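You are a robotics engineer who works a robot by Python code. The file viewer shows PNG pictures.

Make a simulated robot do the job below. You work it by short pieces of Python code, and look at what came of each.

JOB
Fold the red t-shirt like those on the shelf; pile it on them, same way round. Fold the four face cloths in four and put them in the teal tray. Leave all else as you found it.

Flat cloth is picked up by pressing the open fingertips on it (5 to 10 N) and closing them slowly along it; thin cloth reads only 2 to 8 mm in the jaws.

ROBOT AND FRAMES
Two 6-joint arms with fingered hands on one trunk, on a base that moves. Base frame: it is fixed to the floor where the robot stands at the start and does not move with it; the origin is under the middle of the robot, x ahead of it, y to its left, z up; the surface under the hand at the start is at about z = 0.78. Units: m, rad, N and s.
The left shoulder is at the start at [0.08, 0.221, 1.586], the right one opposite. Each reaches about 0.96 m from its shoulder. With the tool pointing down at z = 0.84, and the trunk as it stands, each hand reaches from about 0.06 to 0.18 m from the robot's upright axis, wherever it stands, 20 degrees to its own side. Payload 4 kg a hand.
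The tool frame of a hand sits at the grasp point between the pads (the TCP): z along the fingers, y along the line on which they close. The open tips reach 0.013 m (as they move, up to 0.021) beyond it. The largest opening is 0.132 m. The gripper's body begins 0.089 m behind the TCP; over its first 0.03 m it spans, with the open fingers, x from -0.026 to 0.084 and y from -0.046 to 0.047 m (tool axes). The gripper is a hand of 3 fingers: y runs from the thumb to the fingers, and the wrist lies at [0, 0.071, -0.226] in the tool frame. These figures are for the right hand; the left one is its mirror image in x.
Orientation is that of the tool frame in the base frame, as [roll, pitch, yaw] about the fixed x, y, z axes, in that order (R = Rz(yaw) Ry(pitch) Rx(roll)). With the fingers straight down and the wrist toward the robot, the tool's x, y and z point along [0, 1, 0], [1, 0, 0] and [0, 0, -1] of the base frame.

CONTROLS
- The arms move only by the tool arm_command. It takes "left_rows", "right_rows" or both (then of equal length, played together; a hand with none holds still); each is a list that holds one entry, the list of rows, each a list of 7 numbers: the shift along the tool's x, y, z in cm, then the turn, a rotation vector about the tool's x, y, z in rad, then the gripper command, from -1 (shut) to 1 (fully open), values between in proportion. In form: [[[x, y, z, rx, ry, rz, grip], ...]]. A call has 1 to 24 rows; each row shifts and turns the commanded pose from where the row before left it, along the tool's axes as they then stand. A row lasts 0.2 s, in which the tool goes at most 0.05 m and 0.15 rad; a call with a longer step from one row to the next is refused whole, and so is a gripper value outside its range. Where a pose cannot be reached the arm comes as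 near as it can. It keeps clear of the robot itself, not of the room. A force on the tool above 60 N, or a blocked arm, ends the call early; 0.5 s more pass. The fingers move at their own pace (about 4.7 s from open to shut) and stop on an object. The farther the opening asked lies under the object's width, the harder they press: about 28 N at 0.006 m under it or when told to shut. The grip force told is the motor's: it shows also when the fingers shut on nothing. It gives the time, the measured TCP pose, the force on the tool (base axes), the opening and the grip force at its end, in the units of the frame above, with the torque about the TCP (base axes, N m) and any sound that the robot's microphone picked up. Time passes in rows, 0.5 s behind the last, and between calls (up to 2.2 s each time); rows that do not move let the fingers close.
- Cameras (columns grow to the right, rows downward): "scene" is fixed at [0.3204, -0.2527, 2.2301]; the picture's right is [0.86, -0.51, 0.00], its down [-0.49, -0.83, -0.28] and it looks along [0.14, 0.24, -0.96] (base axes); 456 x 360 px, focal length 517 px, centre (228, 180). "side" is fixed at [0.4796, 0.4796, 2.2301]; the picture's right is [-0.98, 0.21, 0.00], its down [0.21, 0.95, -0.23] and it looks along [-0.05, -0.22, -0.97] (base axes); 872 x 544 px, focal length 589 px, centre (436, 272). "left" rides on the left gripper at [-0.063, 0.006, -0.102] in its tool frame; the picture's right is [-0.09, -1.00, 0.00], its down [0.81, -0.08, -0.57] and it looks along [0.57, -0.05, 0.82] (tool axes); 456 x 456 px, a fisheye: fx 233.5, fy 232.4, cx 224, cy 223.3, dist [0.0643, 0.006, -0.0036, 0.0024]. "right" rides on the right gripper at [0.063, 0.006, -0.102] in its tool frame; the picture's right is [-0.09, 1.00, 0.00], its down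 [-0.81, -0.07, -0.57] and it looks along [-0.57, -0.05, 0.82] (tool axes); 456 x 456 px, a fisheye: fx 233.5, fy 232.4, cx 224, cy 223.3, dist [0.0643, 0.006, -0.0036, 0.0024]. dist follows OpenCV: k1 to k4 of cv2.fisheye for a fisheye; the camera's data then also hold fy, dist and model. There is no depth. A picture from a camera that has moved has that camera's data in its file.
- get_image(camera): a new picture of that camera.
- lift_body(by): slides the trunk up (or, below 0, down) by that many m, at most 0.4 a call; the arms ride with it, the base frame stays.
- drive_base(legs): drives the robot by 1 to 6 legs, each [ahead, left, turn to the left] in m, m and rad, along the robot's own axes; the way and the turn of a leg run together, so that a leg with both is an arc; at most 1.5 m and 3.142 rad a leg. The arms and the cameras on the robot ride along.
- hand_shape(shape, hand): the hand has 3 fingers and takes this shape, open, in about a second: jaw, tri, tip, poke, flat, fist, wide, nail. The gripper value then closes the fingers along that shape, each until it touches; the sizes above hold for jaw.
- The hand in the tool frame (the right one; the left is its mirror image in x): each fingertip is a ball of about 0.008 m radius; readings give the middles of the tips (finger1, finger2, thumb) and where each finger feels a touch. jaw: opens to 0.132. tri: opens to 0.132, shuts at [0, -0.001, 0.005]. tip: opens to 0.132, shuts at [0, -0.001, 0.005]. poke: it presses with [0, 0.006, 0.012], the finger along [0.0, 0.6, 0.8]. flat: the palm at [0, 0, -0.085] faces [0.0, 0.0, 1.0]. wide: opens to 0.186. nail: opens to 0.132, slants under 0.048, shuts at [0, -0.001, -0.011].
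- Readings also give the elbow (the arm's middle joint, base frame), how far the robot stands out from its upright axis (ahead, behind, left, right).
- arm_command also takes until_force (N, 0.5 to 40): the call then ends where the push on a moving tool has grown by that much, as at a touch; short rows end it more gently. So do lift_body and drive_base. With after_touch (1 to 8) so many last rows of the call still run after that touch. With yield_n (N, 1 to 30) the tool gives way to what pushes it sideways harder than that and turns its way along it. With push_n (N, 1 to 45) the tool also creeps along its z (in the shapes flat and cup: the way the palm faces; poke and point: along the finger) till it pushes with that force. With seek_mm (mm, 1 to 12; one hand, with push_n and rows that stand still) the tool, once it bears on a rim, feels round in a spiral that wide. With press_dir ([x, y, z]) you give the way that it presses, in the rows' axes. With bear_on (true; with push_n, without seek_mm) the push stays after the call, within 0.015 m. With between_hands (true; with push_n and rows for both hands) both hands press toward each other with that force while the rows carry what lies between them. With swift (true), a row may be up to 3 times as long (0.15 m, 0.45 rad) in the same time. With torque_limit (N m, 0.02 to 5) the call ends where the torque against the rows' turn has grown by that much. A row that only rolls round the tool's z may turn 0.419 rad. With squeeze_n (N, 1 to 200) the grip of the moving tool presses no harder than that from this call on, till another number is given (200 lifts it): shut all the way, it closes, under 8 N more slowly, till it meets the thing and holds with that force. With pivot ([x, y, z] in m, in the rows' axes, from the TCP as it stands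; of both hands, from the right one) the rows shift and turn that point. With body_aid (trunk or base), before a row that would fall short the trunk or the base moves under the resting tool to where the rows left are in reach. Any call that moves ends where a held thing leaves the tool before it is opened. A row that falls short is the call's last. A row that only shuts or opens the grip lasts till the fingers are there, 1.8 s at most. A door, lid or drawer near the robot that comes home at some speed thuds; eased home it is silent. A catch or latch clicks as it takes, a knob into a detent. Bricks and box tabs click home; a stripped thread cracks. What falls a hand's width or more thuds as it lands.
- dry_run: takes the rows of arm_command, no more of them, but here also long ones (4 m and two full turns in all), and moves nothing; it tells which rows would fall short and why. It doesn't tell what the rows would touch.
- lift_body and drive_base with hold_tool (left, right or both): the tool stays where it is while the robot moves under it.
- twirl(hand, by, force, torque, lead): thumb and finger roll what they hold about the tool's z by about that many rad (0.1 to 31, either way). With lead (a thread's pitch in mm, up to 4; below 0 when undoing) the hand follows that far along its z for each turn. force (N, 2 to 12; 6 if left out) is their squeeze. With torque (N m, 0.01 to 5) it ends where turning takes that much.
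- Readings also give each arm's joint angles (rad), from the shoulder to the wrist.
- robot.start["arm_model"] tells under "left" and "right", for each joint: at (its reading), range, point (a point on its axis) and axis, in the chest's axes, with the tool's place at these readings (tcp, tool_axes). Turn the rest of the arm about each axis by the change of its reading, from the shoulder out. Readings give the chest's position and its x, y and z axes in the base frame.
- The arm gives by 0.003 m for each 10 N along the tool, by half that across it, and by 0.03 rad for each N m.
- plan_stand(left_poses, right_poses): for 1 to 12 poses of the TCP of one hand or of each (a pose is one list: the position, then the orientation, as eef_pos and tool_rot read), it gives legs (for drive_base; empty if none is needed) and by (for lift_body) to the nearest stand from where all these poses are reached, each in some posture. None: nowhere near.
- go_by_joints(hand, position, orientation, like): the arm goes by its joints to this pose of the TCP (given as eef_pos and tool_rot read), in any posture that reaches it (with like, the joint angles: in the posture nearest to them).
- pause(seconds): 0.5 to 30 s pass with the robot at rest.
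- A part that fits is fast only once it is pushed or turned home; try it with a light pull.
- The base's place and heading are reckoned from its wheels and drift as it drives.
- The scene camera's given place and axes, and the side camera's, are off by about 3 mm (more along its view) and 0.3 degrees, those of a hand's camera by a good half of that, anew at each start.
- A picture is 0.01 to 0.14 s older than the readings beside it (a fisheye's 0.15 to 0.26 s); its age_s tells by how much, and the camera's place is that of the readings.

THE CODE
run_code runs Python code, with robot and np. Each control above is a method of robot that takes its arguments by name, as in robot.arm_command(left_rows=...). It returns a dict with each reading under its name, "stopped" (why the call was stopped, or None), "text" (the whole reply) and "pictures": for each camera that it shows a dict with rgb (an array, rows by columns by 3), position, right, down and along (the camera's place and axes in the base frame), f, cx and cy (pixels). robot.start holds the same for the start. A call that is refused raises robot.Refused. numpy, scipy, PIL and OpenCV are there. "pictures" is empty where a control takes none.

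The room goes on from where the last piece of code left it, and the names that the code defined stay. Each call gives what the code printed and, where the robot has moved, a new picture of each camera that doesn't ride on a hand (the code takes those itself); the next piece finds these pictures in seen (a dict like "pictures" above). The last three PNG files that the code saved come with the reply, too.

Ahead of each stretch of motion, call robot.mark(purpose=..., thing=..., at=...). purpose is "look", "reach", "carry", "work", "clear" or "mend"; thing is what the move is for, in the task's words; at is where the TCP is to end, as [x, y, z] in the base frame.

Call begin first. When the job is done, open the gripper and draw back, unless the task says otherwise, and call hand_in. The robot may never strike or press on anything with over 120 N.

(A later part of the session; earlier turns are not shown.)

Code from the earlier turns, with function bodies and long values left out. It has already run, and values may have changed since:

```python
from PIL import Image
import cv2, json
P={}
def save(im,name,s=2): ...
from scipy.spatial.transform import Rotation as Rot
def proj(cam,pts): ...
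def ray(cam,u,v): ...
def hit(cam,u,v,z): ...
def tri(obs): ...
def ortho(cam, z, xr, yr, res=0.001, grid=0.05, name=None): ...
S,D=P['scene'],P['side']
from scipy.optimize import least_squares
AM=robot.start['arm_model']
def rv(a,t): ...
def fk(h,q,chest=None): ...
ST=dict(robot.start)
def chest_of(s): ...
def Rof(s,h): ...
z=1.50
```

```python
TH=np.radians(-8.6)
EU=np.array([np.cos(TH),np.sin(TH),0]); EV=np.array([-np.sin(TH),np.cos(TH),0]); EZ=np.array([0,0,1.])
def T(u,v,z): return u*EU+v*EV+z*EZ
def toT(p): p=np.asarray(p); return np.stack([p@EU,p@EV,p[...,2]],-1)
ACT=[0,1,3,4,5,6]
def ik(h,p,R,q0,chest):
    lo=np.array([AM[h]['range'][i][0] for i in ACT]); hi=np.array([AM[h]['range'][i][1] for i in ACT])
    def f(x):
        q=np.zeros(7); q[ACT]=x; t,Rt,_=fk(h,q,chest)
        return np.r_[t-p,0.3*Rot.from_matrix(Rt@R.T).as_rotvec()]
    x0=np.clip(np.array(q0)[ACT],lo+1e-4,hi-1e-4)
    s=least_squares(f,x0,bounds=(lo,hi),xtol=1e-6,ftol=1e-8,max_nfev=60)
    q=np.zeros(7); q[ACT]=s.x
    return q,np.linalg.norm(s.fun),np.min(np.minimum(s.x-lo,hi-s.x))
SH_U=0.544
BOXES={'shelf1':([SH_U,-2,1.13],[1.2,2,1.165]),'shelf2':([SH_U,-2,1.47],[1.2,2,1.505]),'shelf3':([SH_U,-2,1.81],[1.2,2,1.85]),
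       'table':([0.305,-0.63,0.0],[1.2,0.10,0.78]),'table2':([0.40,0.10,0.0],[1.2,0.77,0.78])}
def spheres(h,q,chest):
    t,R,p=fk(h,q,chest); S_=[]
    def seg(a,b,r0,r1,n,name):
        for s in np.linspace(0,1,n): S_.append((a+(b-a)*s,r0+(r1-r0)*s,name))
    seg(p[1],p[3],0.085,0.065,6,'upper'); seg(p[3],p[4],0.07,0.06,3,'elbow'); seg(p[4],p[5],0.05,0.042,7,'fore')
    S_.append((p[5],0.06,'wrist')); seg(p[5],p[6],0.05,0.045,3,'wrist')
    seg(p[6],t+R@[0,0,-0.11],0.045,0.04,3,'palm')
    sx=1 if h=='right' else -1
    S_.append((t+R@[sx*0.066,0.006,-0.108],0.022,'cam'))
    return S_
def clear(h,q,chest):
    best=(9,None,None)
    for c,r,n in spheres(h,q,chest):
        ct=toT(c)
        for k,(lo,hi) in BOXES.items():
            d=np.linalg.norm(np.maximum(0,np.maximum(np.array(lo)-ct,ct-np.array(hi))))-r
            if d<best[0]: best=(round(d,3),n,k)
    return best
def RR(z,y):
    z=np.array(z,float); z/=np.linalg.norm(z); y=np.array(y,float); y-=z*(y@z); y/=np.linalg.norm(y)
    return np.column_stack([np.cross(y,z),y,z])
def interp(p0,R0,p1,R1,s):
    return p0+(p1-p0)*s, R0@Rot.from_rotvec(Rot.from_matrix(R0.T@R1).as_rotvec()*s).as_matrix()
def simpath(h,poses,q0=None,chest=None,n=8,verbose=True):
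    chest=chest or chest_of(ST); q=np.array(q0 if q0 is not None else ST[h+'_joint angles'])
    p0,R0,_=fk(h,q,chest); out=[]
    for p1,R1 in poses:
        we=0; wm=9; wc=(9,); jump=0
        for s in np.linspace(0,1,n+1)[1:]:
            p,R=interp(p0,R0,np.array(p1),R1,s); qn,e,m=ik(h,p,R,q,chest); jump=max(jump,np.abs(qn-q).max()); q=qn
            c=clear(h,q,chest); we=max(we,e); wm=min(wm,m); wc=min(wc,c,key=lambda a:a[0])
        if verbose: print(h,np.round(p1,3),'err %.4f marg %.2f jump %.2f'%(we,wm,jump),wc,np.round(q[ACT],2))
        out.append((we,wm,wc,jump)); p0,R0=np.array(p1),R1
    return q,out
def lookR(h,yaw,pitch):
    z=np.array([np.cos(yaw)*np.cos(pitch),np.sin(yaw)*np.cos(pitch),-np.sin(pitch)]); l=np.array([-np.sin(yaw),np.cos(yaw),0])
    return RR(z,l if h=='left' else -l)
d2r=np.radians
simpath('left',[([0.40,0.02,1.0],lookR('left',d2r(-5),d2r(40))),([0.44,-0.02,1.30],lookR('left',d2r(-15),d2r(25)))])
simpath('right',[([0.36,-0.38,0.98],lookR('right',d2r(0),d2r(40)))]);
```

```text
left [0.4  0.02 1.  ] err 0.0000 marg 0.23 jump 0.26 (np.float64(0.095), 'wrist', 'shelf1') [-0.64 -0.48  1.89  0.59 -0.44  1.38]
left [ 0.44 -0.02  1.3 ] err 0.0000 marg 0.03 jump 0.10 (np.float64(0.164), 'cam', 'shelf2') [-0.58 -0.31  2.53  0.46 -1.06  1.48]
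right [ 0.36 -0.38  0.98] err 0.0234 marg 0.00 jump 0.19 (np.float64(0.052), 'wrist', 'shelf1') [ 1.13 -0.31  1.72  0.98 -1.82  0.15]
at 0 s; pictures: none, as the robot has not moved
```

```python
import pickle
CMD={h:(np.array(ST[h+'_eef_pos']),Rof(ST,h)) for h in ['left','right']}
GR={'left':1.0,'right':1.0}
LOG=[]
def upd(r,quiet=False):
    global ST
    for k,v in r.items():
        if k not in('pictures','text'): ST[k]=v
    LOG.append(r.get('text'))
    if not quiet: status(r)
def status(r=None):
    s=ST
    print('t=%.1f stopped=%s chest z %.3f'%(s['time_s'],s.get('stopped'),s['chest position'][2]))
    for h in ['left','right']:
        p=np.array(s[h+'_eef_pos']); e=Rot.from_matrix(Rof(s,h)@CMD[h][1].T).magnitude()
        print(' ',h,np.round(p,4),'T',np.round(toT(p),3),'dcmd',np.round((p-CMD[h][0])*1000,1),'drot %.3f'%e,'F',s[h+'_force'],'w',s[h+'_gripper_width'],'gf',s[h+'_grip_force'],clear(h,s[h+'_joint angles'],chest_of(s)))
def rows_from(h,poses,grips):
    p0,R0=CMD[h]; rows=[]
    for (p,R),g in zip(poses,grips):
        d=R0.T@(np.asarray(p)-p0)*100; w=Rot.from_matrix(R0.T@R).as_rotvec()
        rows.append([float(a) for a in (*d,*w,np.clip(g,-1,1))]); p0,R0=np.asarray(p),R
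    return rows
def dense(h,wps,start=None,n=40):
    # waypoints (p,R,g) -> dense list, n per segment
    p0,R0=start or CMD[h]; g0=GR[h]; Ps=[p0];Rs=[R0];Gs=[g0]
    for w in wps:
        p1=np.asarray(w[0],float); R1=R0 if (len(w)<2 or w[1] is None) else w[1]; g1=g0 if (len(w)<3 or w[2] is None) else w[2]
        for s in np.linspace(0,1,n+1)[1:]:
            p,R=interp(p0,R0,p1,R1,s); Ps.append(p);Rs.append(R);Gs.append(g0+(g1-g0)*s)
        p0,R0,g0=p1,R1,g1
    return np.array(Ps),Rs,np.array(Gs)
def plan(W,v=0.04,w=0.13,ease=True,minrows=1):
    # W: {hand:[waypoints]} same count for both hands
    Dn={h:dense(h,W[h]) for h in W}
    cost=None
    for h,(Ps,Rs,Gs) in Dn.items():
        c=np.maximum(np.linalg.norm(np.diff(Ps,axis=0),axis=1)/v,np.array([Rot.from_matrix(a.T@b).magnitude() for a,b in zip(Rs[:-1],Rs[1:])])/w)
        c=np.maximum(c,1e-4)
        cost=c if cost is None else np.maximum(cost,c)
    cum=np.r_[0,np.cumsum(cost)]; tot=cum[-1]
    N=max(int(np.ceil(tot+(1.0 if ease and tot>1.5 else 0))),minrows)
    wt=np.ones(N)
    if ease and N>=3 and tot>1.5: wt[0]=0.5; wt[-1]=0.5
    ss=np.cumsum(wt)/wt.sum()*tot
    idx=np.interp(ss,cum,np.arange(len(cum)))
    out={}
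    for h,(Ps,Rs,Gs) in Dn.items():
        poses=[];gs=[]
        for x in idx:
            i=min(int(x),len(Ps)-2); s=x-i
            poses.append(interp(Ps[i],Rs[i],Ps[i+1],Rs[i+1],s)); gs.append(Gs[i]+(Gs[i+1]-Gs[i])*s)
        out[h]=(poses,gs)
    return out
def check(pl,chest=None):
    chest=chest or chest_of(ST); ok=True; res={}
    for h,(poses,gs) in pl.items():
        q=np.array(ST[h+'_joint angles']); we=0;wm=9;wc=(9,);jump=0
        for p,R in poses:
            qn,e,m=ik(h,p,R,q,chest); jump=max(jump,np.abs(qn-q).max()); q=qn
            we=max(we,e);wm=min(wm,m);wc=min(wc,clear(h,q,chest),key=lambda a:a[0])
        print('check',h,len(poses),'rows err %.4f marg %.2f jump %.2f'%(we,wm,jump),wc,np.round(q[ACT],2))
        if we>0.003 or wc[0]<0.005: ok=False
    return ok
def execute(pl,quiet=False,**kw):
    N=len(next(iter(pl.values()))[0]); nch=int(np.ceil(N/24)); edges=np.linspace(0,N,nch+1).round().astype(int)
    for a,b in zip(edges[:-1],edges[1:]):
        args={h+'_rows':[rows_from(h,pl[h][0][a:b],pl[h][1][a:b])] for h in pl}
        r=robot.arm_command(**args,**kw)
        for h in pl: CMD[h]=(np.array(pl[h][0][b-1][0]),pl[h][0][b-1][1]); GR[h]=float(pl[h][1][b-1])
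        upd(r,quiet=True)
        if r['stopped']: break
    if not quiet: status()
    return r
def go(W,v=0.04,w=0.13,force=False,minrows=1,**kw):
    pl=plan(W,v,w,minrows=minrows)
    if not check(pl) and not force: raise Exception('path not ok')
    return execute(pl,**kw)
SHOTS={}
def snap(c,key=None):
    cam=robot.get_image(camera=c)['pictures'][c]
    SHOTS[key or c]=cam; return cam
robot.mark(purpose='look',thing='back of the table under the shelf',at=[0.40,0.0,1.0])
r=go({'left':[([0.40,0.0,1.0],lookR('left',d2r(-8),d2r(40)))]})
print(r['text'])
c=snap('left','L1'); save(c['rgb'],'a.png',2.5)
ortho(c,0.785,(0.2,1.1),(-0.7,0.8),0.001,0.1,'b.png');
```

```text
check left 14 rows err 0.0000 marg 0.17 jump 0.16 (np.float64(0.08), 'wrist', 'shelf1') [-0.67 -0.45  1.88  0.61 -0.46  1.36]
t=4.0 stopped=None chest z 1.586
  left [3.9890e-01 8.0000e-04 1.0003e+00] T [0.394 0.06  1.   ] dcmd [-1.1  0.8  0.3] drot 0.004 F [-0.8, -3.8, -3.1] w 0.1318 gf 0.2 (np.float64(0.171), 'cam', 'shelf1')
  right [ 0.3161 -0.4522  0.8985] T [ 0.38  -0.4    0.898] dcmd [0.  0.1 0.3] drot 0.003 F [-0.1, 0.2, -0.1] w 0.1318 gf 0.0 (np.float64(0.035), 'wrist', 'shelf1')
time_s: 4.0
left_eef_pos: [0.3989, 0.0008, 1.0003]
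left_tool_rot: [-3.136, 0.874, 3.008]
left_force: [-0.8, -3.8, -3.1]
left_wrist_torque: [0.24, -0.32, 0.55]
left_gripper_width: 0.1318
left_grip_force: 0.2
left_shape: jaw
left_fingertips: [[-0.0126, 0.0741, 0.0046], [0.0119, 0.0744, 0.0047], [-0.0001, -0.0752, 0.004]]
left_joint angles: [-0.675, -0.461, 0.0, 1.881, 0.613, -0.454, 1.356]
left_elbow: [-0.023, 0.304, 1.234]
right_eef_pos: [0.3161, -0.4522, 0.8985]
right_tool_rot: [-3.138, -0.004, 1.571]
right_force: [-0.1, 0.2, -0.1]
right_wrist_torque: [-0.02, -0.01, 0.01]
right_gripper_width: 0.1318
right_grip_force: 0.0
right_shape: jaw
right_fingertips: [[0.012, 0.0741, 0.0052], [-0.0117, 0.0747, 0.0048], [0.0002, -0.0752, 0.0035]]
right_joint angles: [0.648, 0.037, 0.0, 1.386, -0.435, -1.977, -0.707]
right_elbow: [0.121, -0.252, 1.213]
left joints allow a turn about the tool's z of: [5.585, -0.349]
trunk travel left (down, up): [-0.839, 0.001]
robot x, y, heading: [0.002, 0.0014, -0.004]
stands out: [0.46, 0.29, 0.38, 0.51]
chest position: [0.0016, -0.0008, 1.5863]
chest axes: [[1.0, 0.0, -0.001], [0.0, 1.0, 0.0005], [0.001, -0.0005, 1.0]]
at 4 s; pictures: scene, side, a.png, b.png
```

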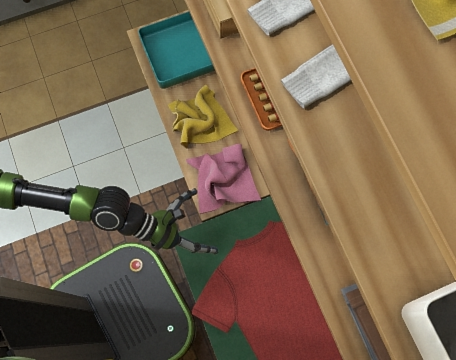

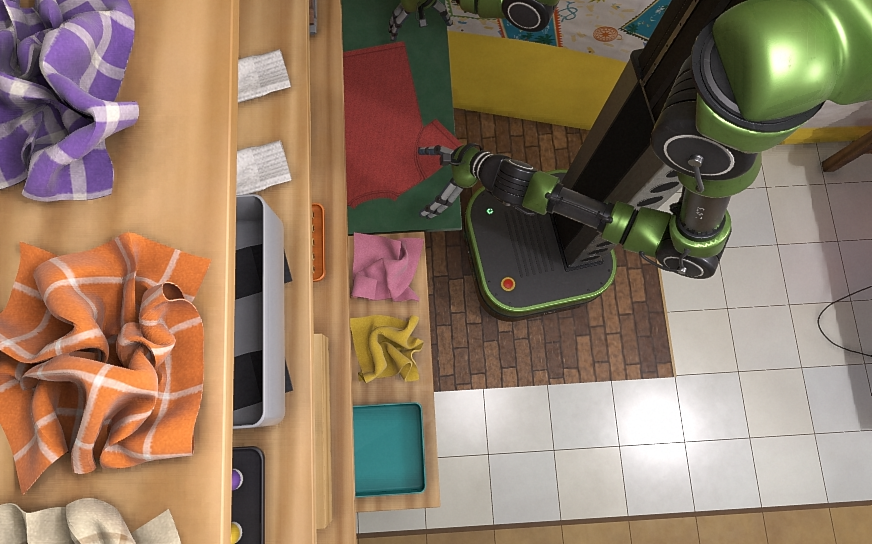

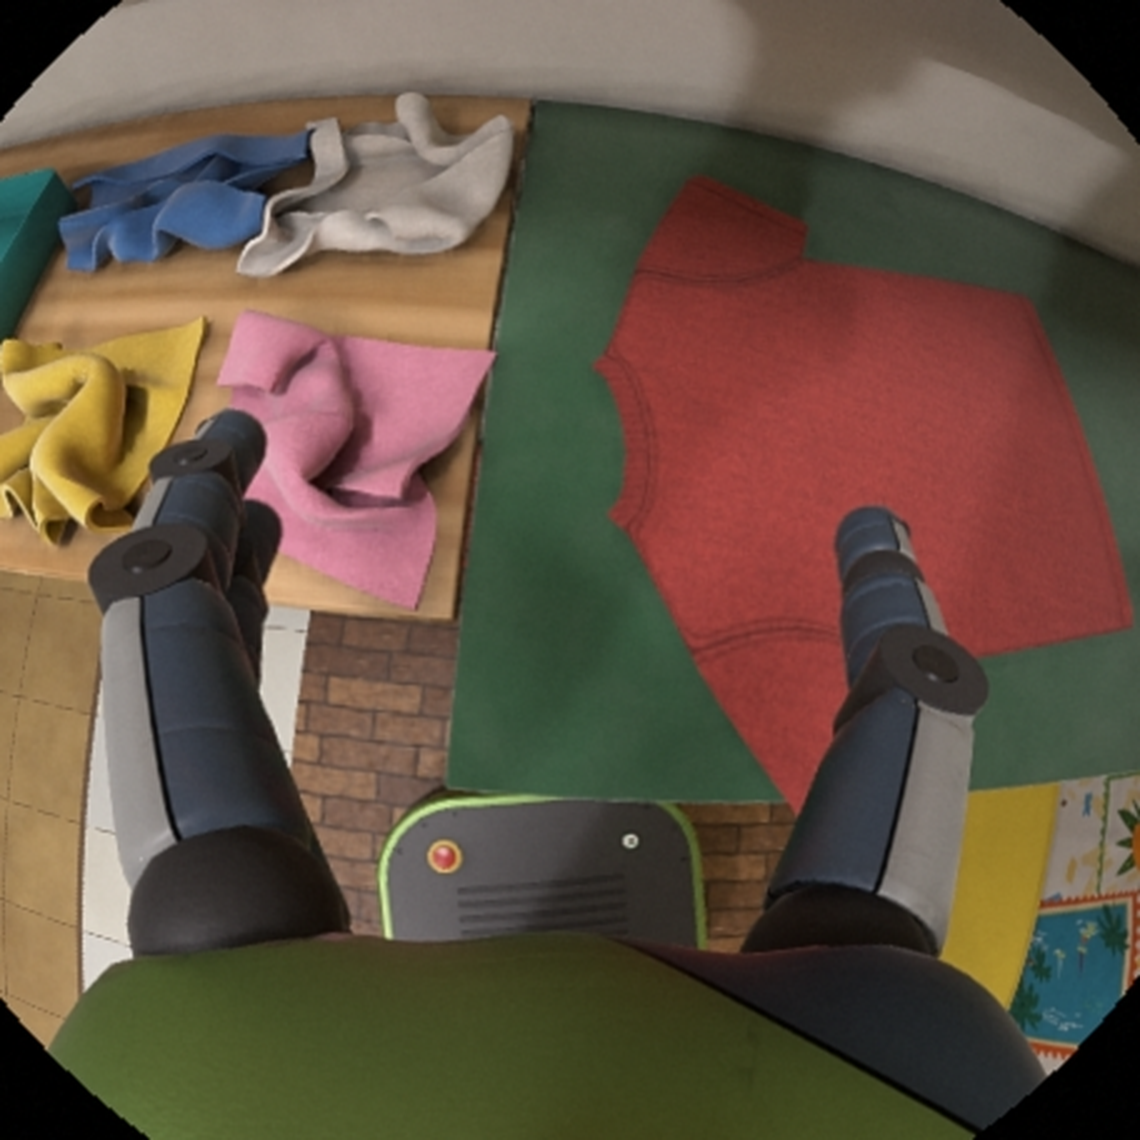

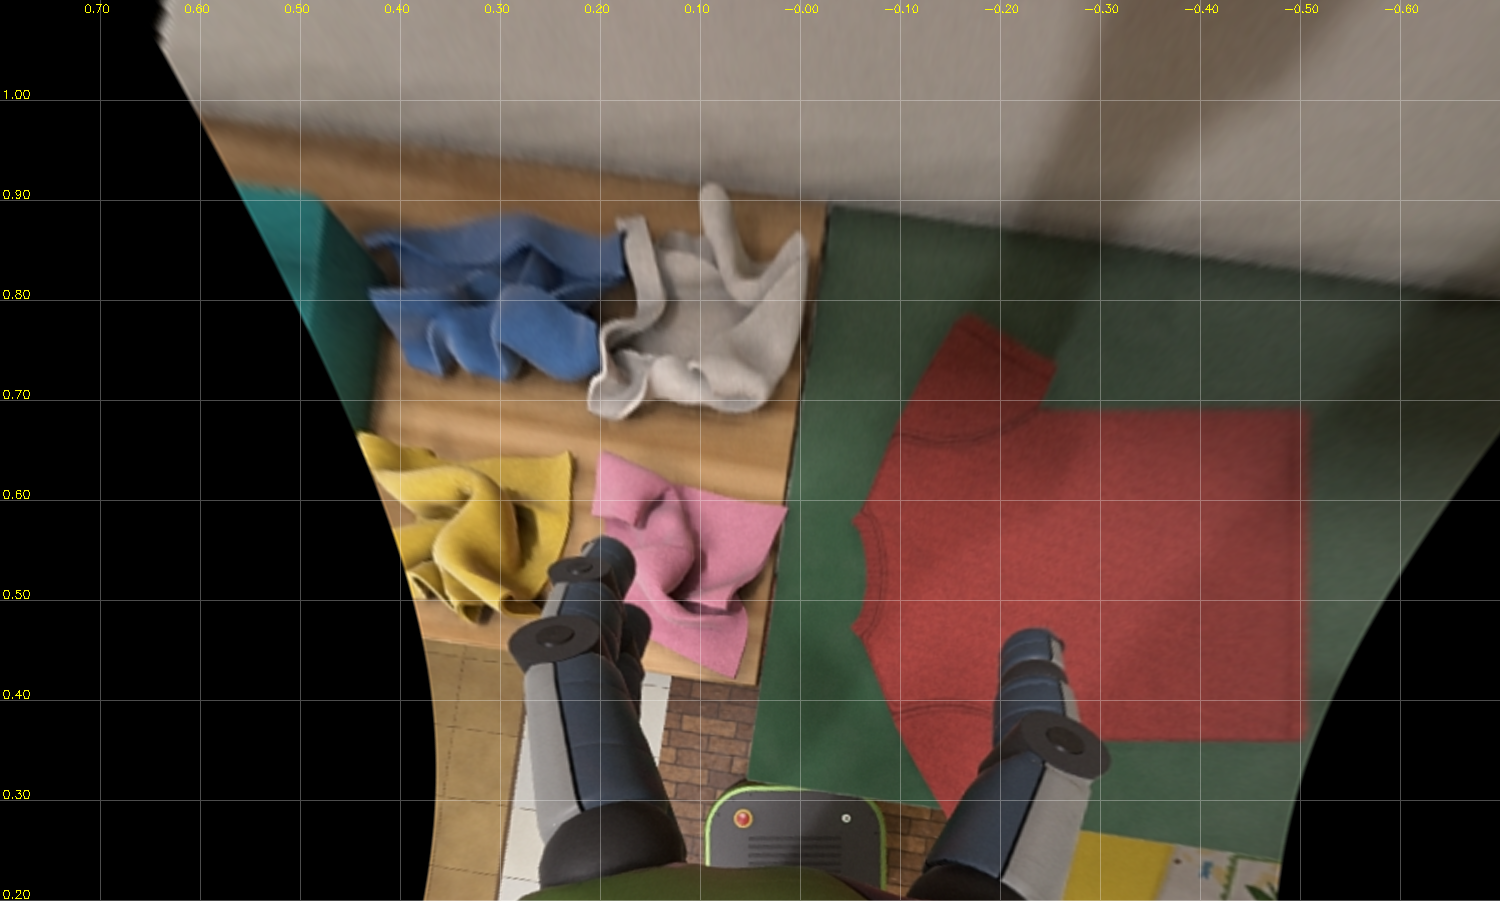

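```python
robot.mark(purpose='look',thing='folded t-shirts on the shelf',at=[0.48,-0.06,1.30])
r=go({'left':[([0.45,-0.04,1.15],lookR('left',d2r(-10),d2r(15)))]})
c=snap('left','L2'); save(c['rgb'],'a.png',2.5)
r=go({'left':[([0.49,-0.07,1.30],lookR('left',d2r(-10),d2r(18)))]})
c=snap('left','L3'); save(c['rgb'],'b.png',2.5)
ortho(c,1.19,(0.45,1.0),(-0.45,0.3),0.0006,0.05,'c.png');
```

```text
check left 6 rows err 0.0000 marg 0.53 jump 0.06 (np.float64(0.16), 'palm', 'shelf1') [-0.74 -0.41  2.04  0.52 -0.29  1.21]
t=5.6 stopped=None chest z 1.586
  left [ 0.4481 -0.0391  1.1507] T [0.449 0.028 1.151] dcmd [-1.9  0.9  0.7] drot 0.004 F [-1.1, -5.9, -2.8] w 0.1318 gf 0.0 (np.float64(0.164), 'palm', 'shelf1')
  right [ 0.3162 -0.4523  0.8985] T [ 0.38  -0.4    0.898] dcmd [0.1 0.  0.3] drot 0.003 F [-0.1, 0.0, 0.1] w 0.1318 gf 0.1 (np.float64(0.035), 'wrist', 'shelf1')
check left 5 rows err 0.0000 marg 0.24 jump 0.14 (np.float64(0.129), 'cam', 'shelf2') [-0.72 -0.17  2.33  0.23 -0.85  1.58]
t=7.2 stopped=None chest z 1.586
  left [ 0.4883 -0.0683  1.3003] T [0.493 0.005 1.3  ] dcmd [-1.7  1.7  0.3] drot 0.006 F [-1.1, -6.0, -2.7] w 0.1318 gf 0.0 (np.float64(0.132), 'cam', 'shelf2')
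  right [ 0.3161 -0.4525  0.8984] T [ 0.38  -0.4    0.898] dcmd [ 0.  -0.2  0.2] drot 0.003 F [0.1, -0.1, -0.3] w 0.1318 gf 0.0 (np.float64(0.035), 'wrist', 'shelf1')
at 7 s; pictures: scene, side, a.png, b.png, c.png
```

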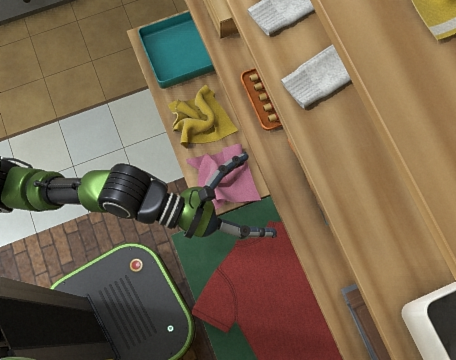

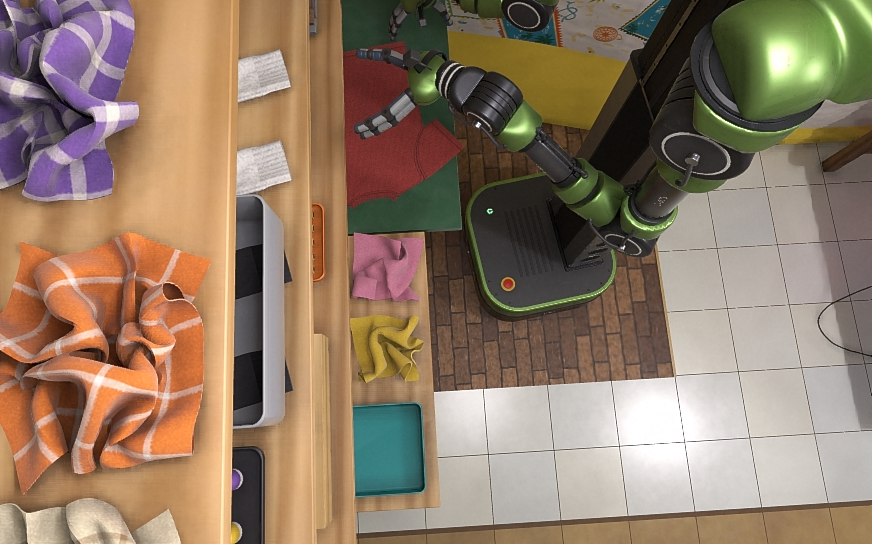

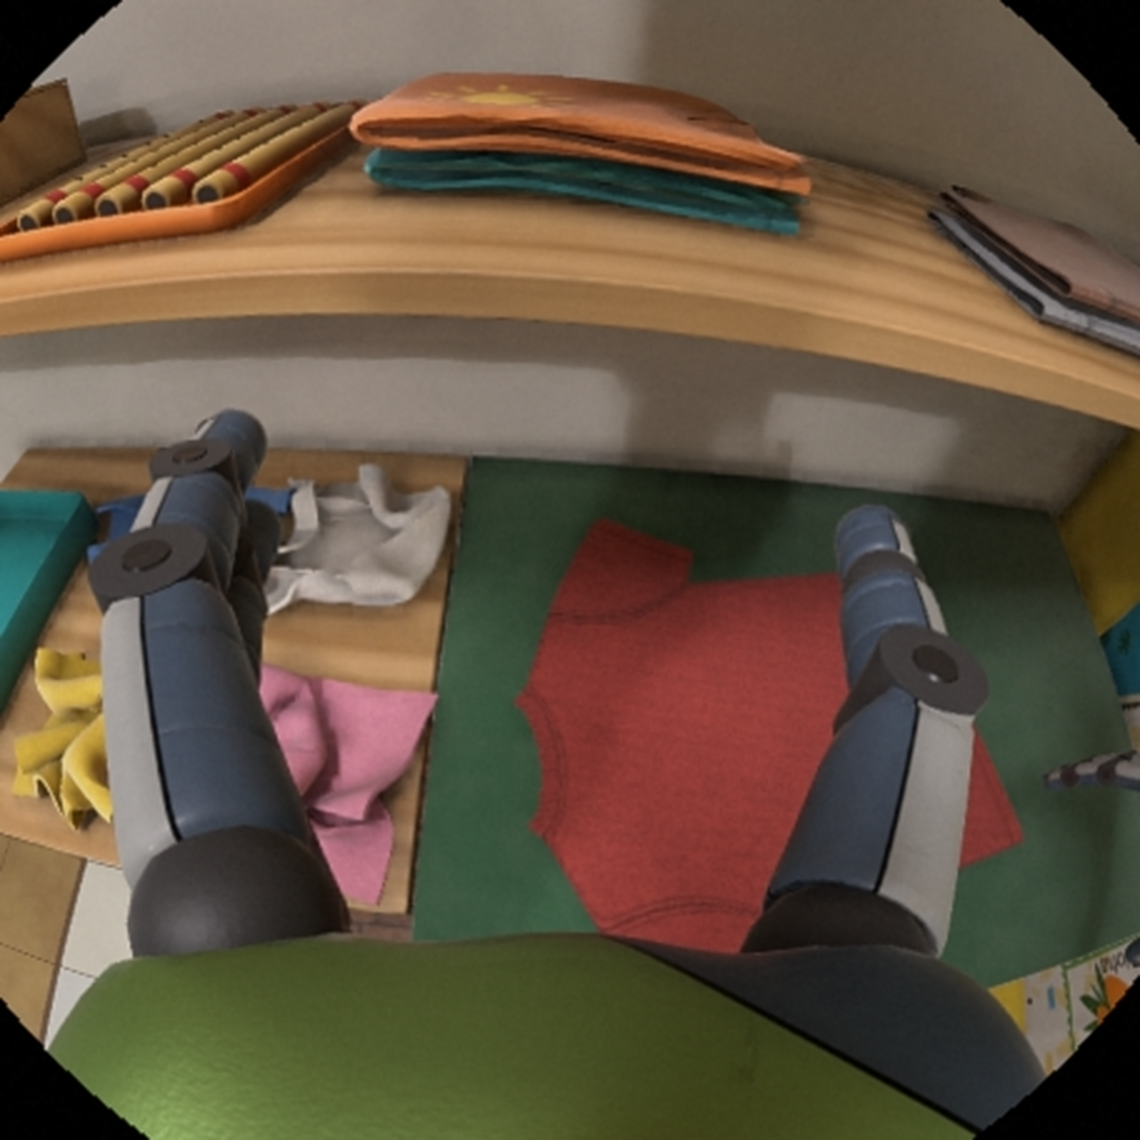

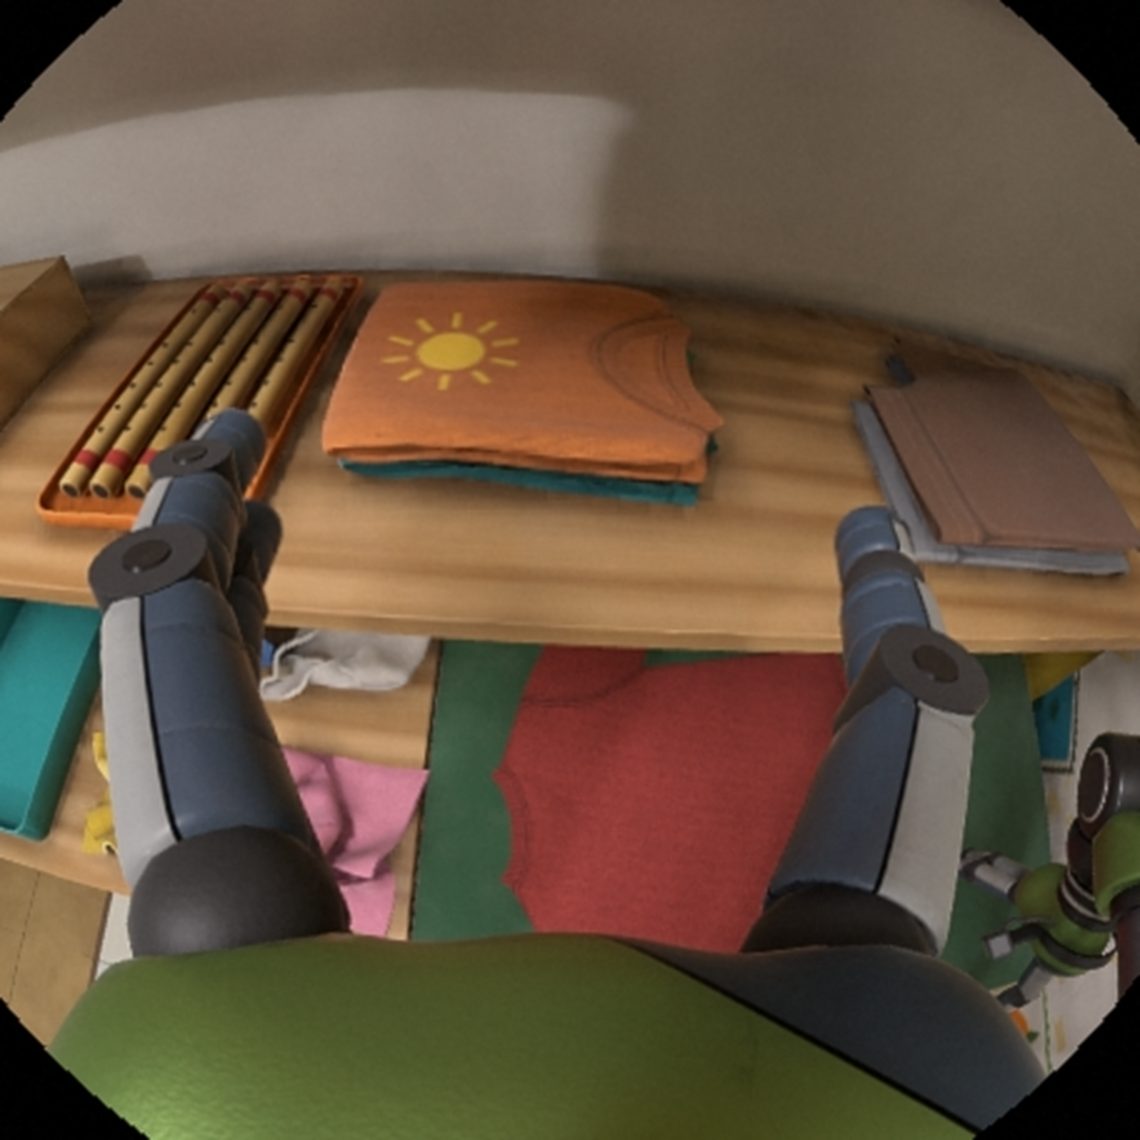

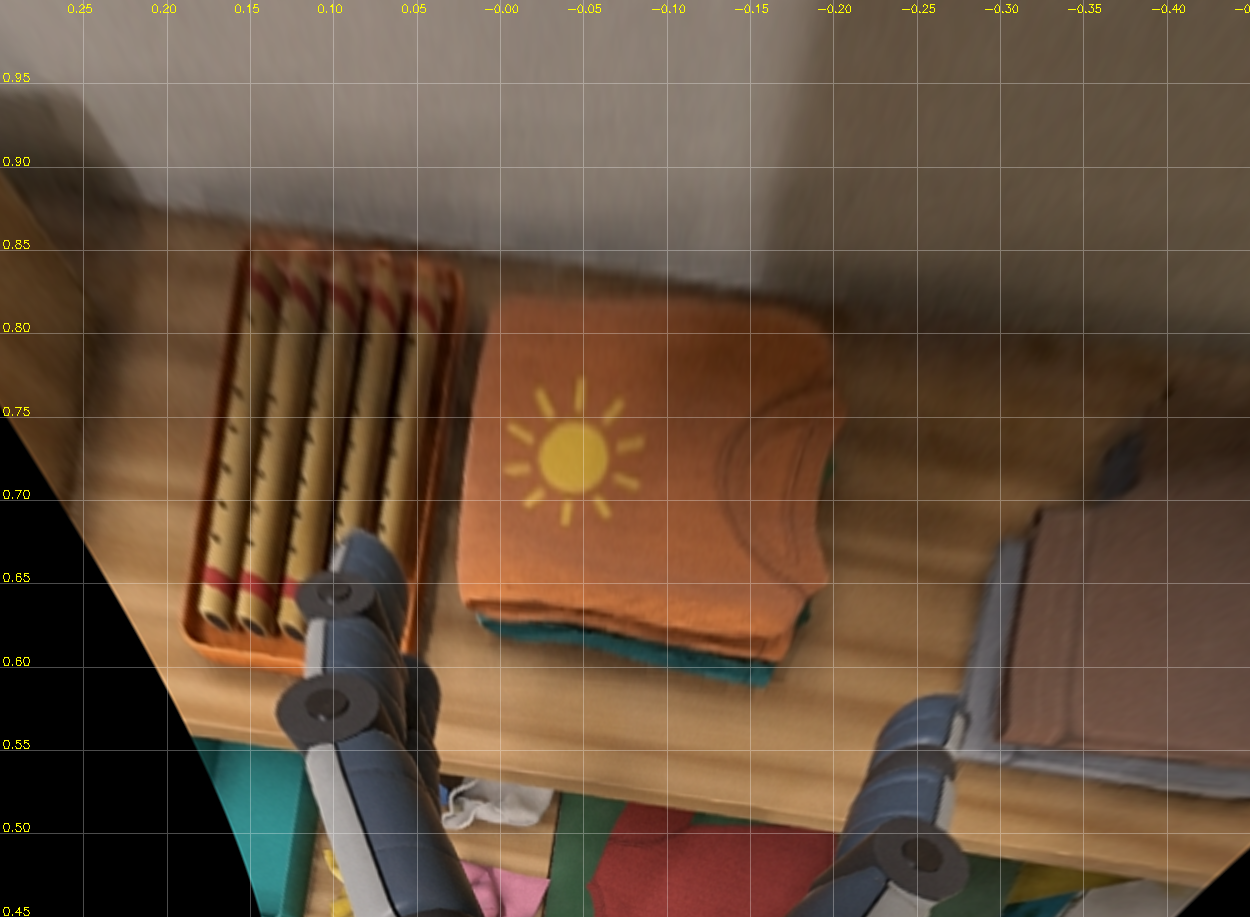

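```python
L1,L2,L3=SHOTS['L1'],SHOTS['L2'],SHOTS['L3']
def t2(a,b,ca=L2,cb=L3,s=2.5):
    X,e=tri([(ca,(a[0]+.5)/s-.5,(a[1]+.5)/s-.5),(cb,(b[0]+.5)/s-.5,(b[1]+.5)/s-.5)]); return np.round(X,3),np.round(toT(X),3),e
print('sun',t2((498,98),(451,351)))
print('teal front right bottom',t2((797,234),(696,505)))
print('orange front right',t2((809,193),(705,482)))
print('orange front left',t2((350,124),(323,443)))
print('collar tip',t2((808,158),(722,424)))
print('teal left',t2((364,168),(340,463)))
print('flute end',t2((207,193),(165,490)),t2((30,222),(72,487)))
print('pink corner',t2((437,694),(429,771)), t2((495,352),(437,694),L1,L2))
print('neck tips',t2((596,366),(517,702),L1,L2),t2((611,516),(532,825),L1,L2))
print('far sleeve',t2((697,176),(601,519),L1,L2),t2((807,226),(692,551),L1,L2))
print('hem near',t2((1134,624),(1024,840),L1,L2))
print('table back',t2((533,100),(470,457),L1,L2))
# shelf edge in the u-z plane from the two views
def uz(cam,u,v,s=2.5):
    w=toT(ray(cam,(u+.5)/s-.5,(v+.5)/s-.5)); p=toT(cam['position']); return p[[0,2]],w[[0,2]]
def cross2(a,b):
    t=np.linalg.solve(np.column_stack([a[1],-b[1]]),b[0]-a[0]); return a[0]+a[1]*t[0]
print('shelf top edge',cross2(uz(L2,560,280),uz(L3,560,628)),'bottom',cross2(uz(L2,560,321),uz(L3,560,646)))
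save(L2['rgb'][15:110,130:340],'a.png',7)
save(L3['rgb'][100:215,115:300],'b.png',7)
ortho(L3,1.205,(0.55,0.9),(-0.25,0.1),0.0004,0.025,'c.png');
```

```text
sun (array([ 0.713, -0.043,  1.198]), array([0.712, 0.064, 1.198]), [array([0.9, 0.2]), array([-0.8, -0.1])])
teal front right bottom (array([ 0.609, -0.172,  1.166]), array([ 0.628, -0.079,  1.166]), [array([0.6, 0.2]), array([-0.5, -0.2])])
orange front right (array([ 0.607, -0.171,  1.187]), array([ 0.626, -0.078,  1.187]), [array([0.8, 0.3]), array([-0.7, -0.3])])
orange front left (array([0.637, 0.022, 1.196]), array([0.627, 0.117, 1.196]), [array([0.9, 0.1]), array([-0.7, -0. ])])
collar tip (array([ 0.643, -0.188,  1.197]), array([ 0.664, -0.09 ,  1.197]), [array([1.9, 0.5]), array([-1.6, -0.6])])
teal left (array([0.644, 0.019, 1.176]), array([0.634, 0.115, 1.176]), [array([1.1, 0.1]), array([-0.8, -0. ])])
flute end (array([0.627, 0.098, 1.18 ]), array([0.606, 0.191, 1.18 ]), [array([-11.8,  -2.4]), array([9.8, 0.3])]) (array([0.647, 0.189, 1.173]), array([0.612, 0.283, 1.173]), [array([ 0.8, -0. ]), array([-0.6,  0.2])])
pink corner (array([0.589, 0.009, 0.801]), array([0.581, 0.097, 0.801]), [array([0.3, 0. ]), array([-0.2, -0. ])]) (array([0.609, 0.013, 0.762]), array([0.6  , 0.104, 0.762]), [array([0.2, 0. ]), array([-0.1, -0.1])])
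neck tips (array([ 0.595, -0.058,  0.761]), array([0.597, 0.031, 0.761]), [array([-0., -0.]), array([0., 0.])]) (array([ 0.485, -0.059,  0.747]), array([0.489, 0.014, 0.747]), [array([-0.3, -0.3]), array([0.2, 0.2])])
far sleeve (array([ 0.813, -0.177,  0.762]), array([ 0.831, -0.054,  0.762]), [array([0.1, 0.1]), array([-0.1, -0.1])]) (array([ 0.754, -0.271,  0.766]), array([ 0.786, -0.155,  0.766]), [array([-0.2, -0.1]), array([0.1, 0.1])])
hem near (array([ 0.361, -0.506,  0.785]), array([ 0.433, -0.447,  0.785]), [array([-0. , -0.1]), array([0., 0.])])
table back (array([ 0.932, -0.032,  0.762]), array([0.926, 0.107, 0.762]), [array([0.5, 0.1]), array([-0.4, -0.1])])
shelf top edge [0.5497734  1.16061058] bottom [0.54812462 1.14632686]
at 7 s; pictures: a.png, b.png, c.png
```

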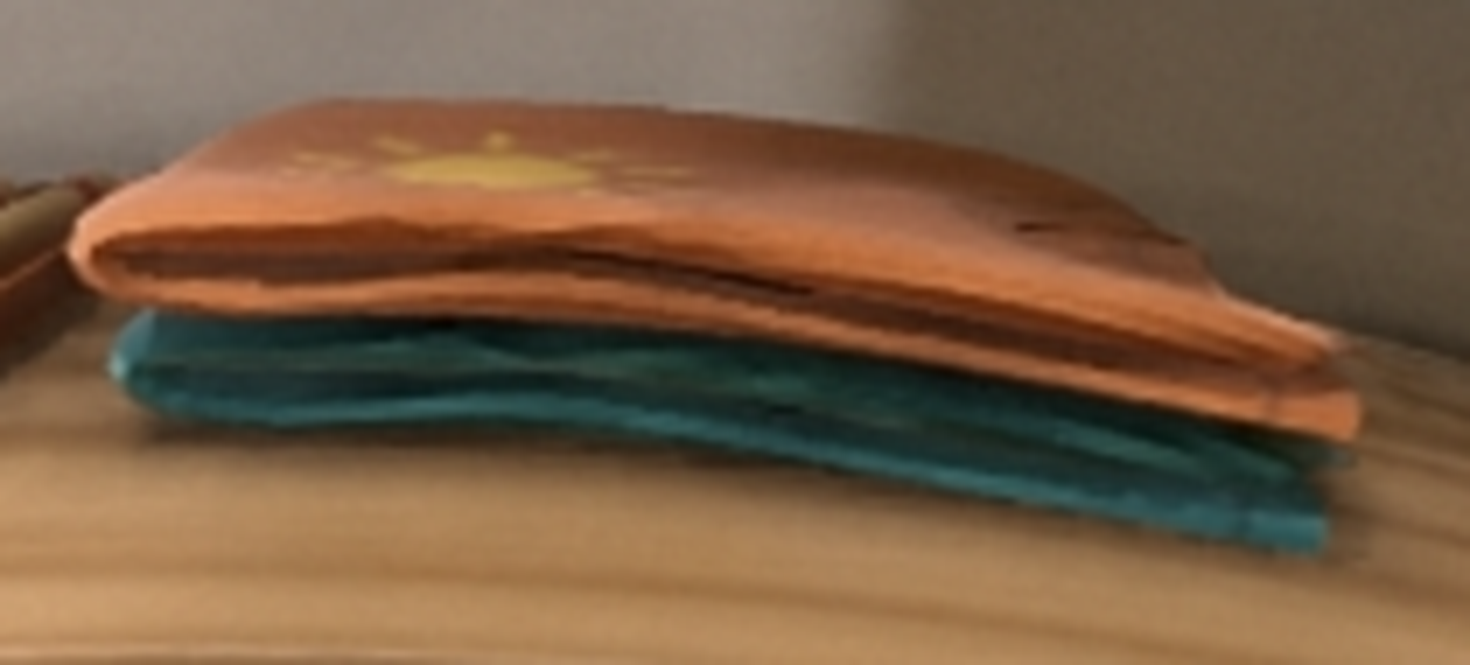

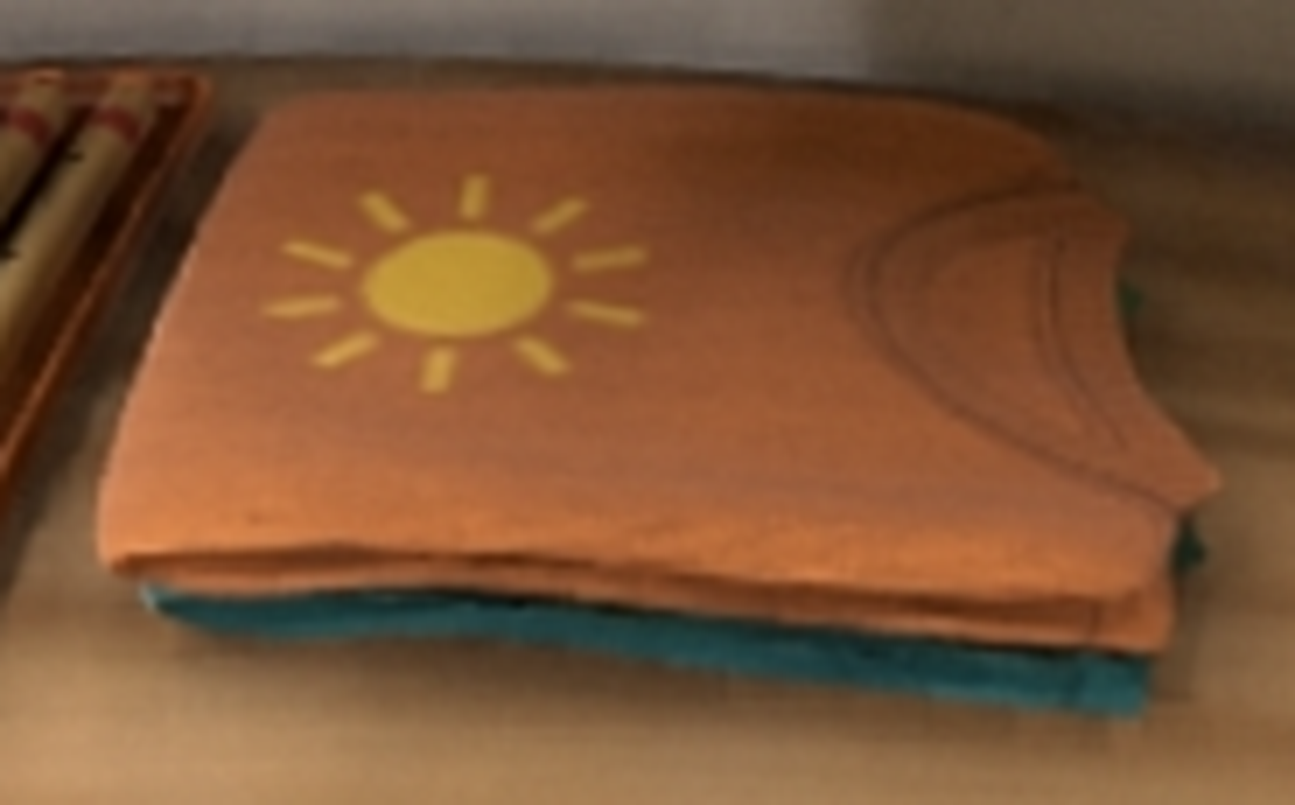

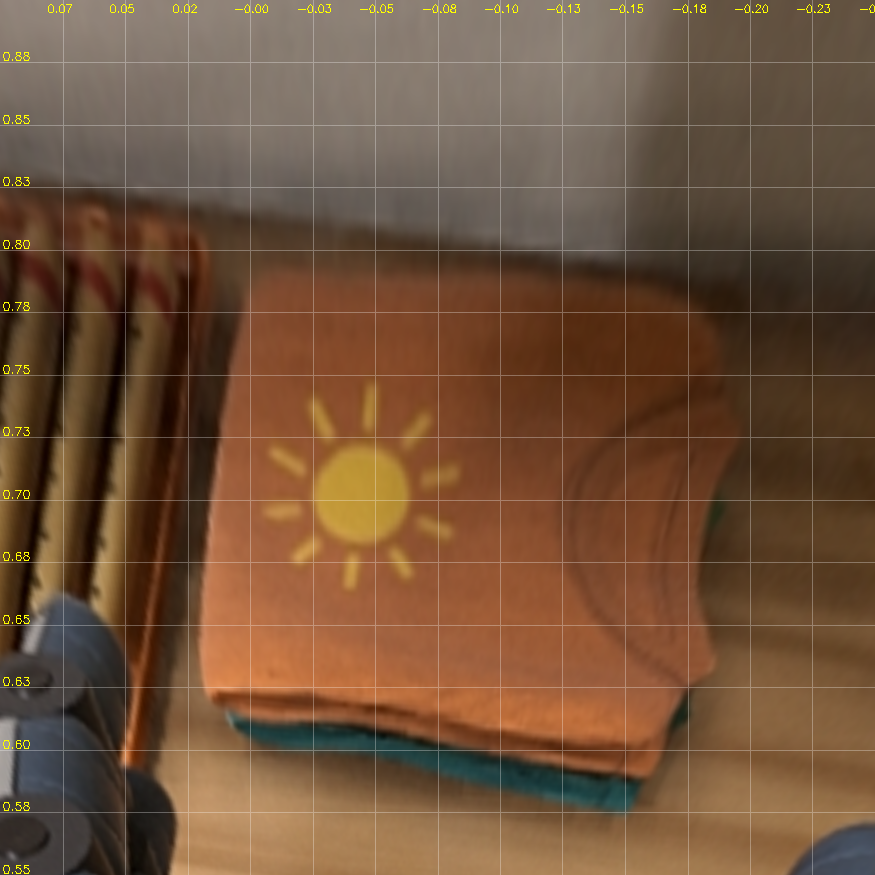

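```python
D=snap('side'); S=snap('scene'); Rr=snap('right','R0')
save(D['rgb'][0:180,420:872],'a.png',3.5)
save(Rr['rgb'],'b.png',2.5)
save(L3['rgb'][130:456,300:456],'c.png',4)
for u,v in [(910,215),(1180,260),(1560,285),(1740,283)]: print('floor line side',np.round(toT(hit(D,u/2,v/2,0)),3))
for u,v in [(0,225),(285,278)]: print('floor line right',np.round(toT(hit(P['right'],u/2,v/2,0)),3))
for u,v in [(740,5),(905,195)]: print('floor line left',np.round(toT(hit(P['left'],u/2,v/2,0)),3))
```

```text
floor line side [ 0.247 -0.668  0.   ]
floor line side [-0.301 -0.532  0.   ]
floor line side [-1.071 -0.427  0.   ]
floor line side [-1.439 -0.408  0.   ]
floor line right [-0.778 -0.409  0.   ]
floor line right [ 0.029 -0.604  0.   ]
floor line left [-0.111 -0.583  0.   ]
floor line left [-0.73  -0.431 -0.   ]
at 7 s; pictures: a.png, b.png, c.png
```

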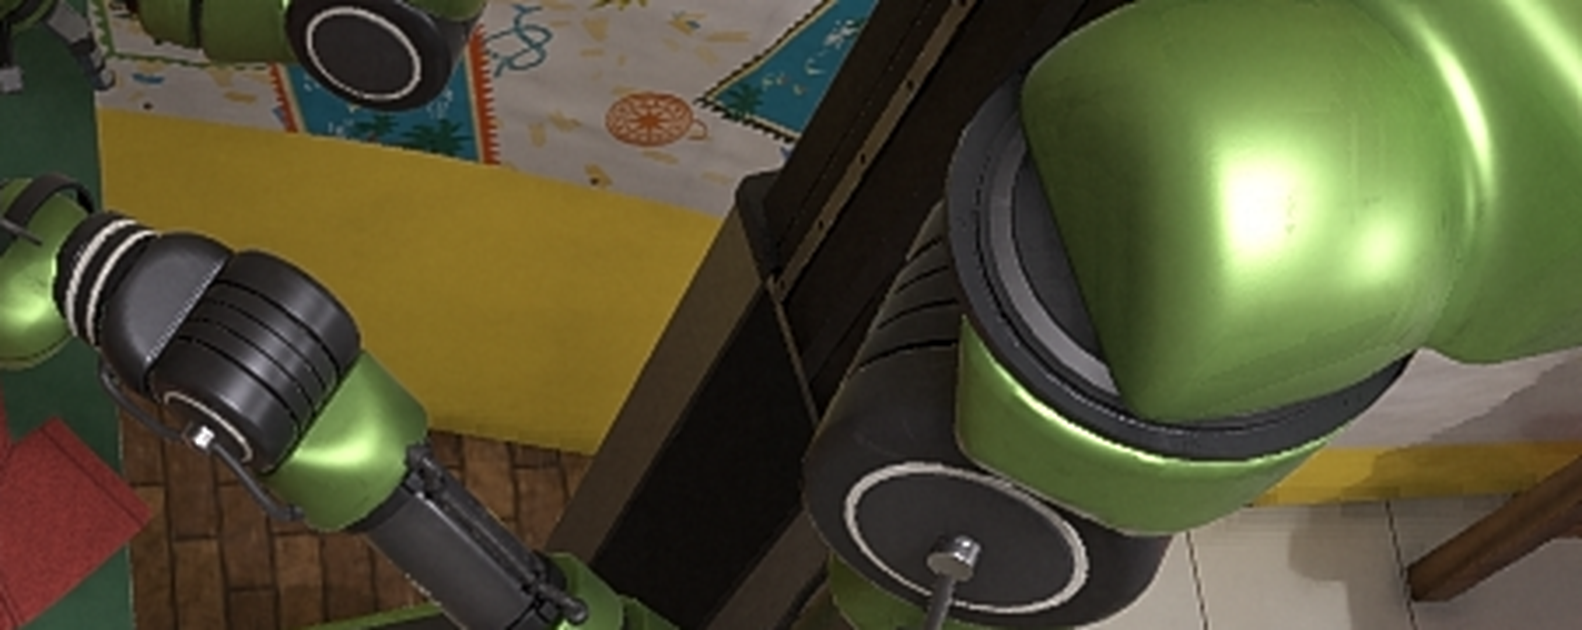

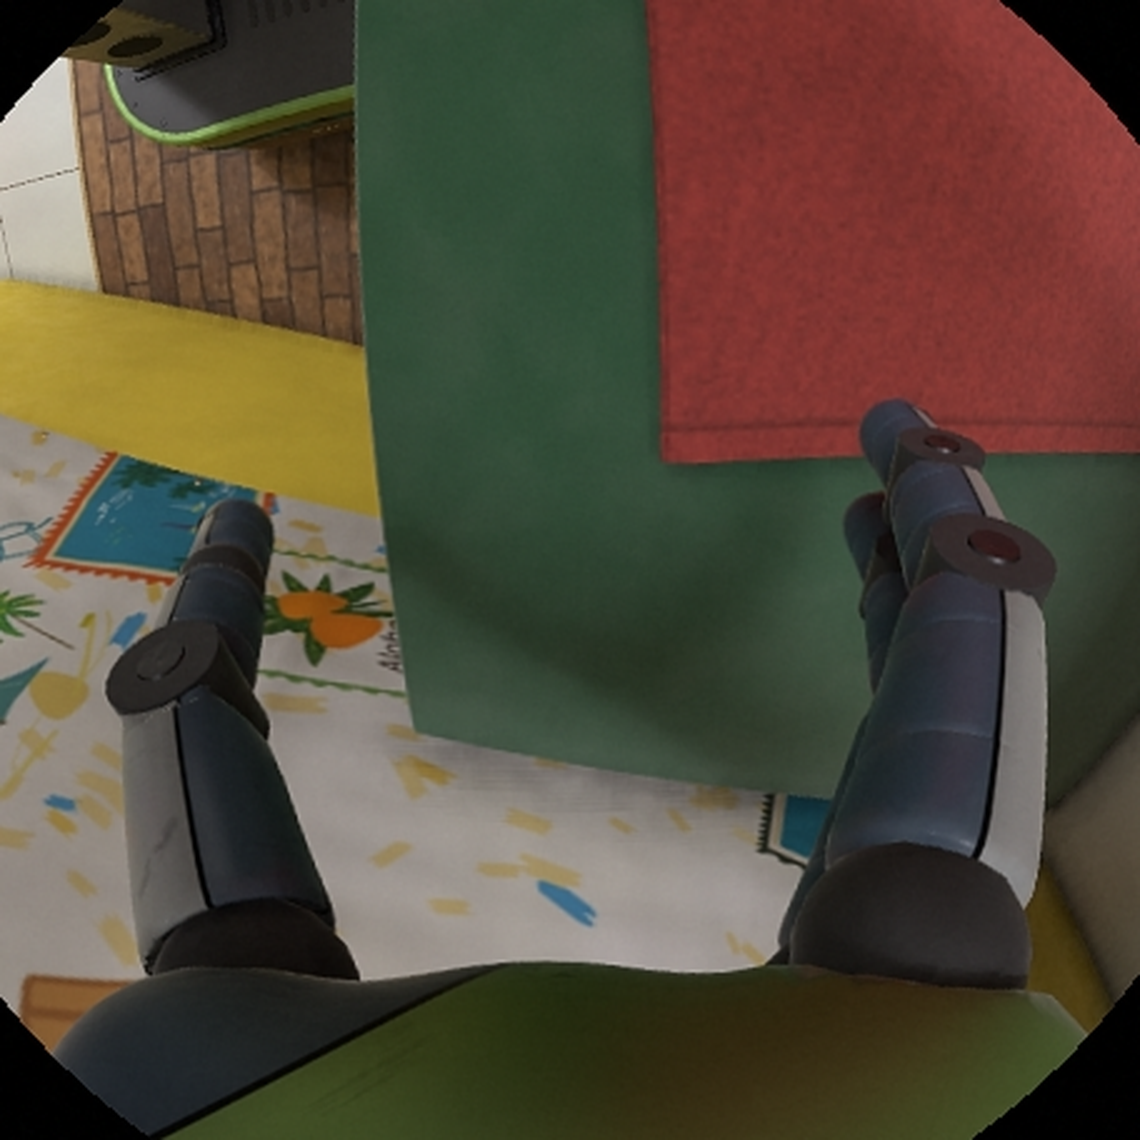

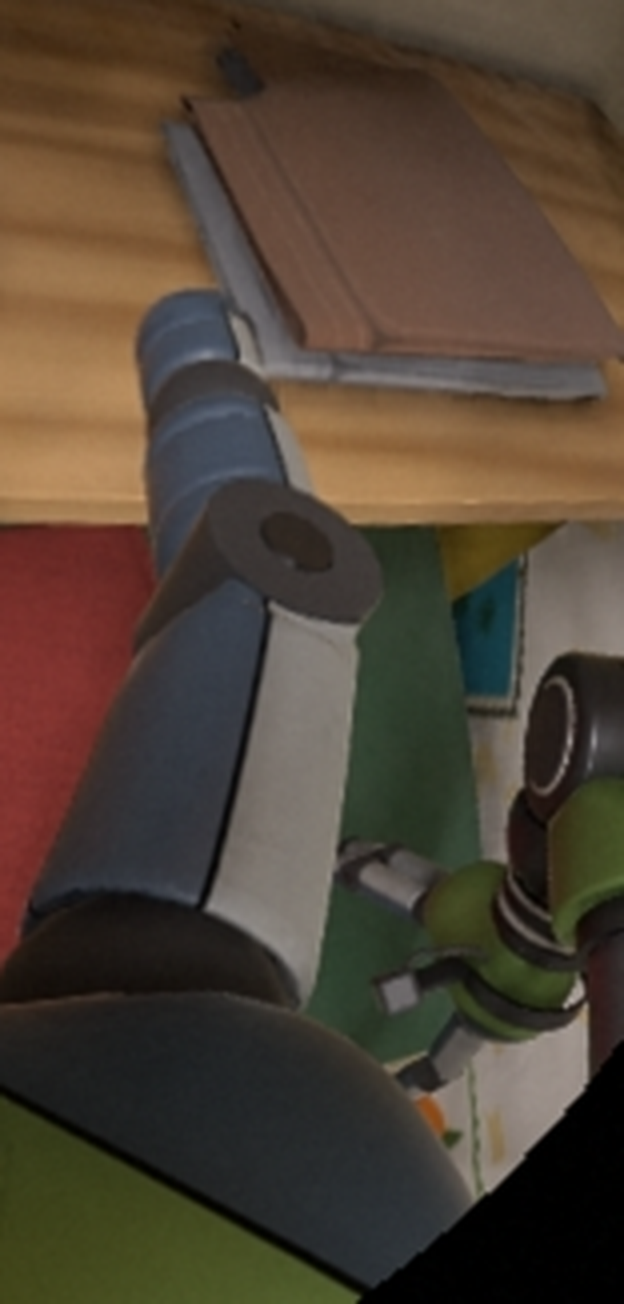

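```python
a=ortho(D,0.0,(-1.3,0.9),(-1.8,0.5),0.003,0.2)
b=ortho(Rr,0.0,(-1.3,0.9),(-1.8,0.5),0.003,0.2)
Image.fromarray(np.hstack([a,b])).save('a.png')
print(tri([(D,420+490/3.5,162/3.5),(Rr,113/2.5,453/2.5)]))
print(tri([(D,420+290/3.5,132/3.5),(Rr,272/2.5,495/2.5)]))
print(tri([(D,420+488/3.5,30/3.5),(Rr,32/2.5,565/2.5)]))
```

```text
(array([-0.15119449, -0.54688265,  0.54037425]), [array([-0.4,  1.6]), array([-0.5,  1.9])])
(array([ 0.02172121, -0.61604861,  0.54294614]), [array([-0.3,  1.2]), array([-0.4,  1.5])])
(array([-0.1200574 , -0.56664168,  0.71028723]), [array([0. , 1.1]), array([0. , 1.6])])
at 7 s; pictures: a.png
```

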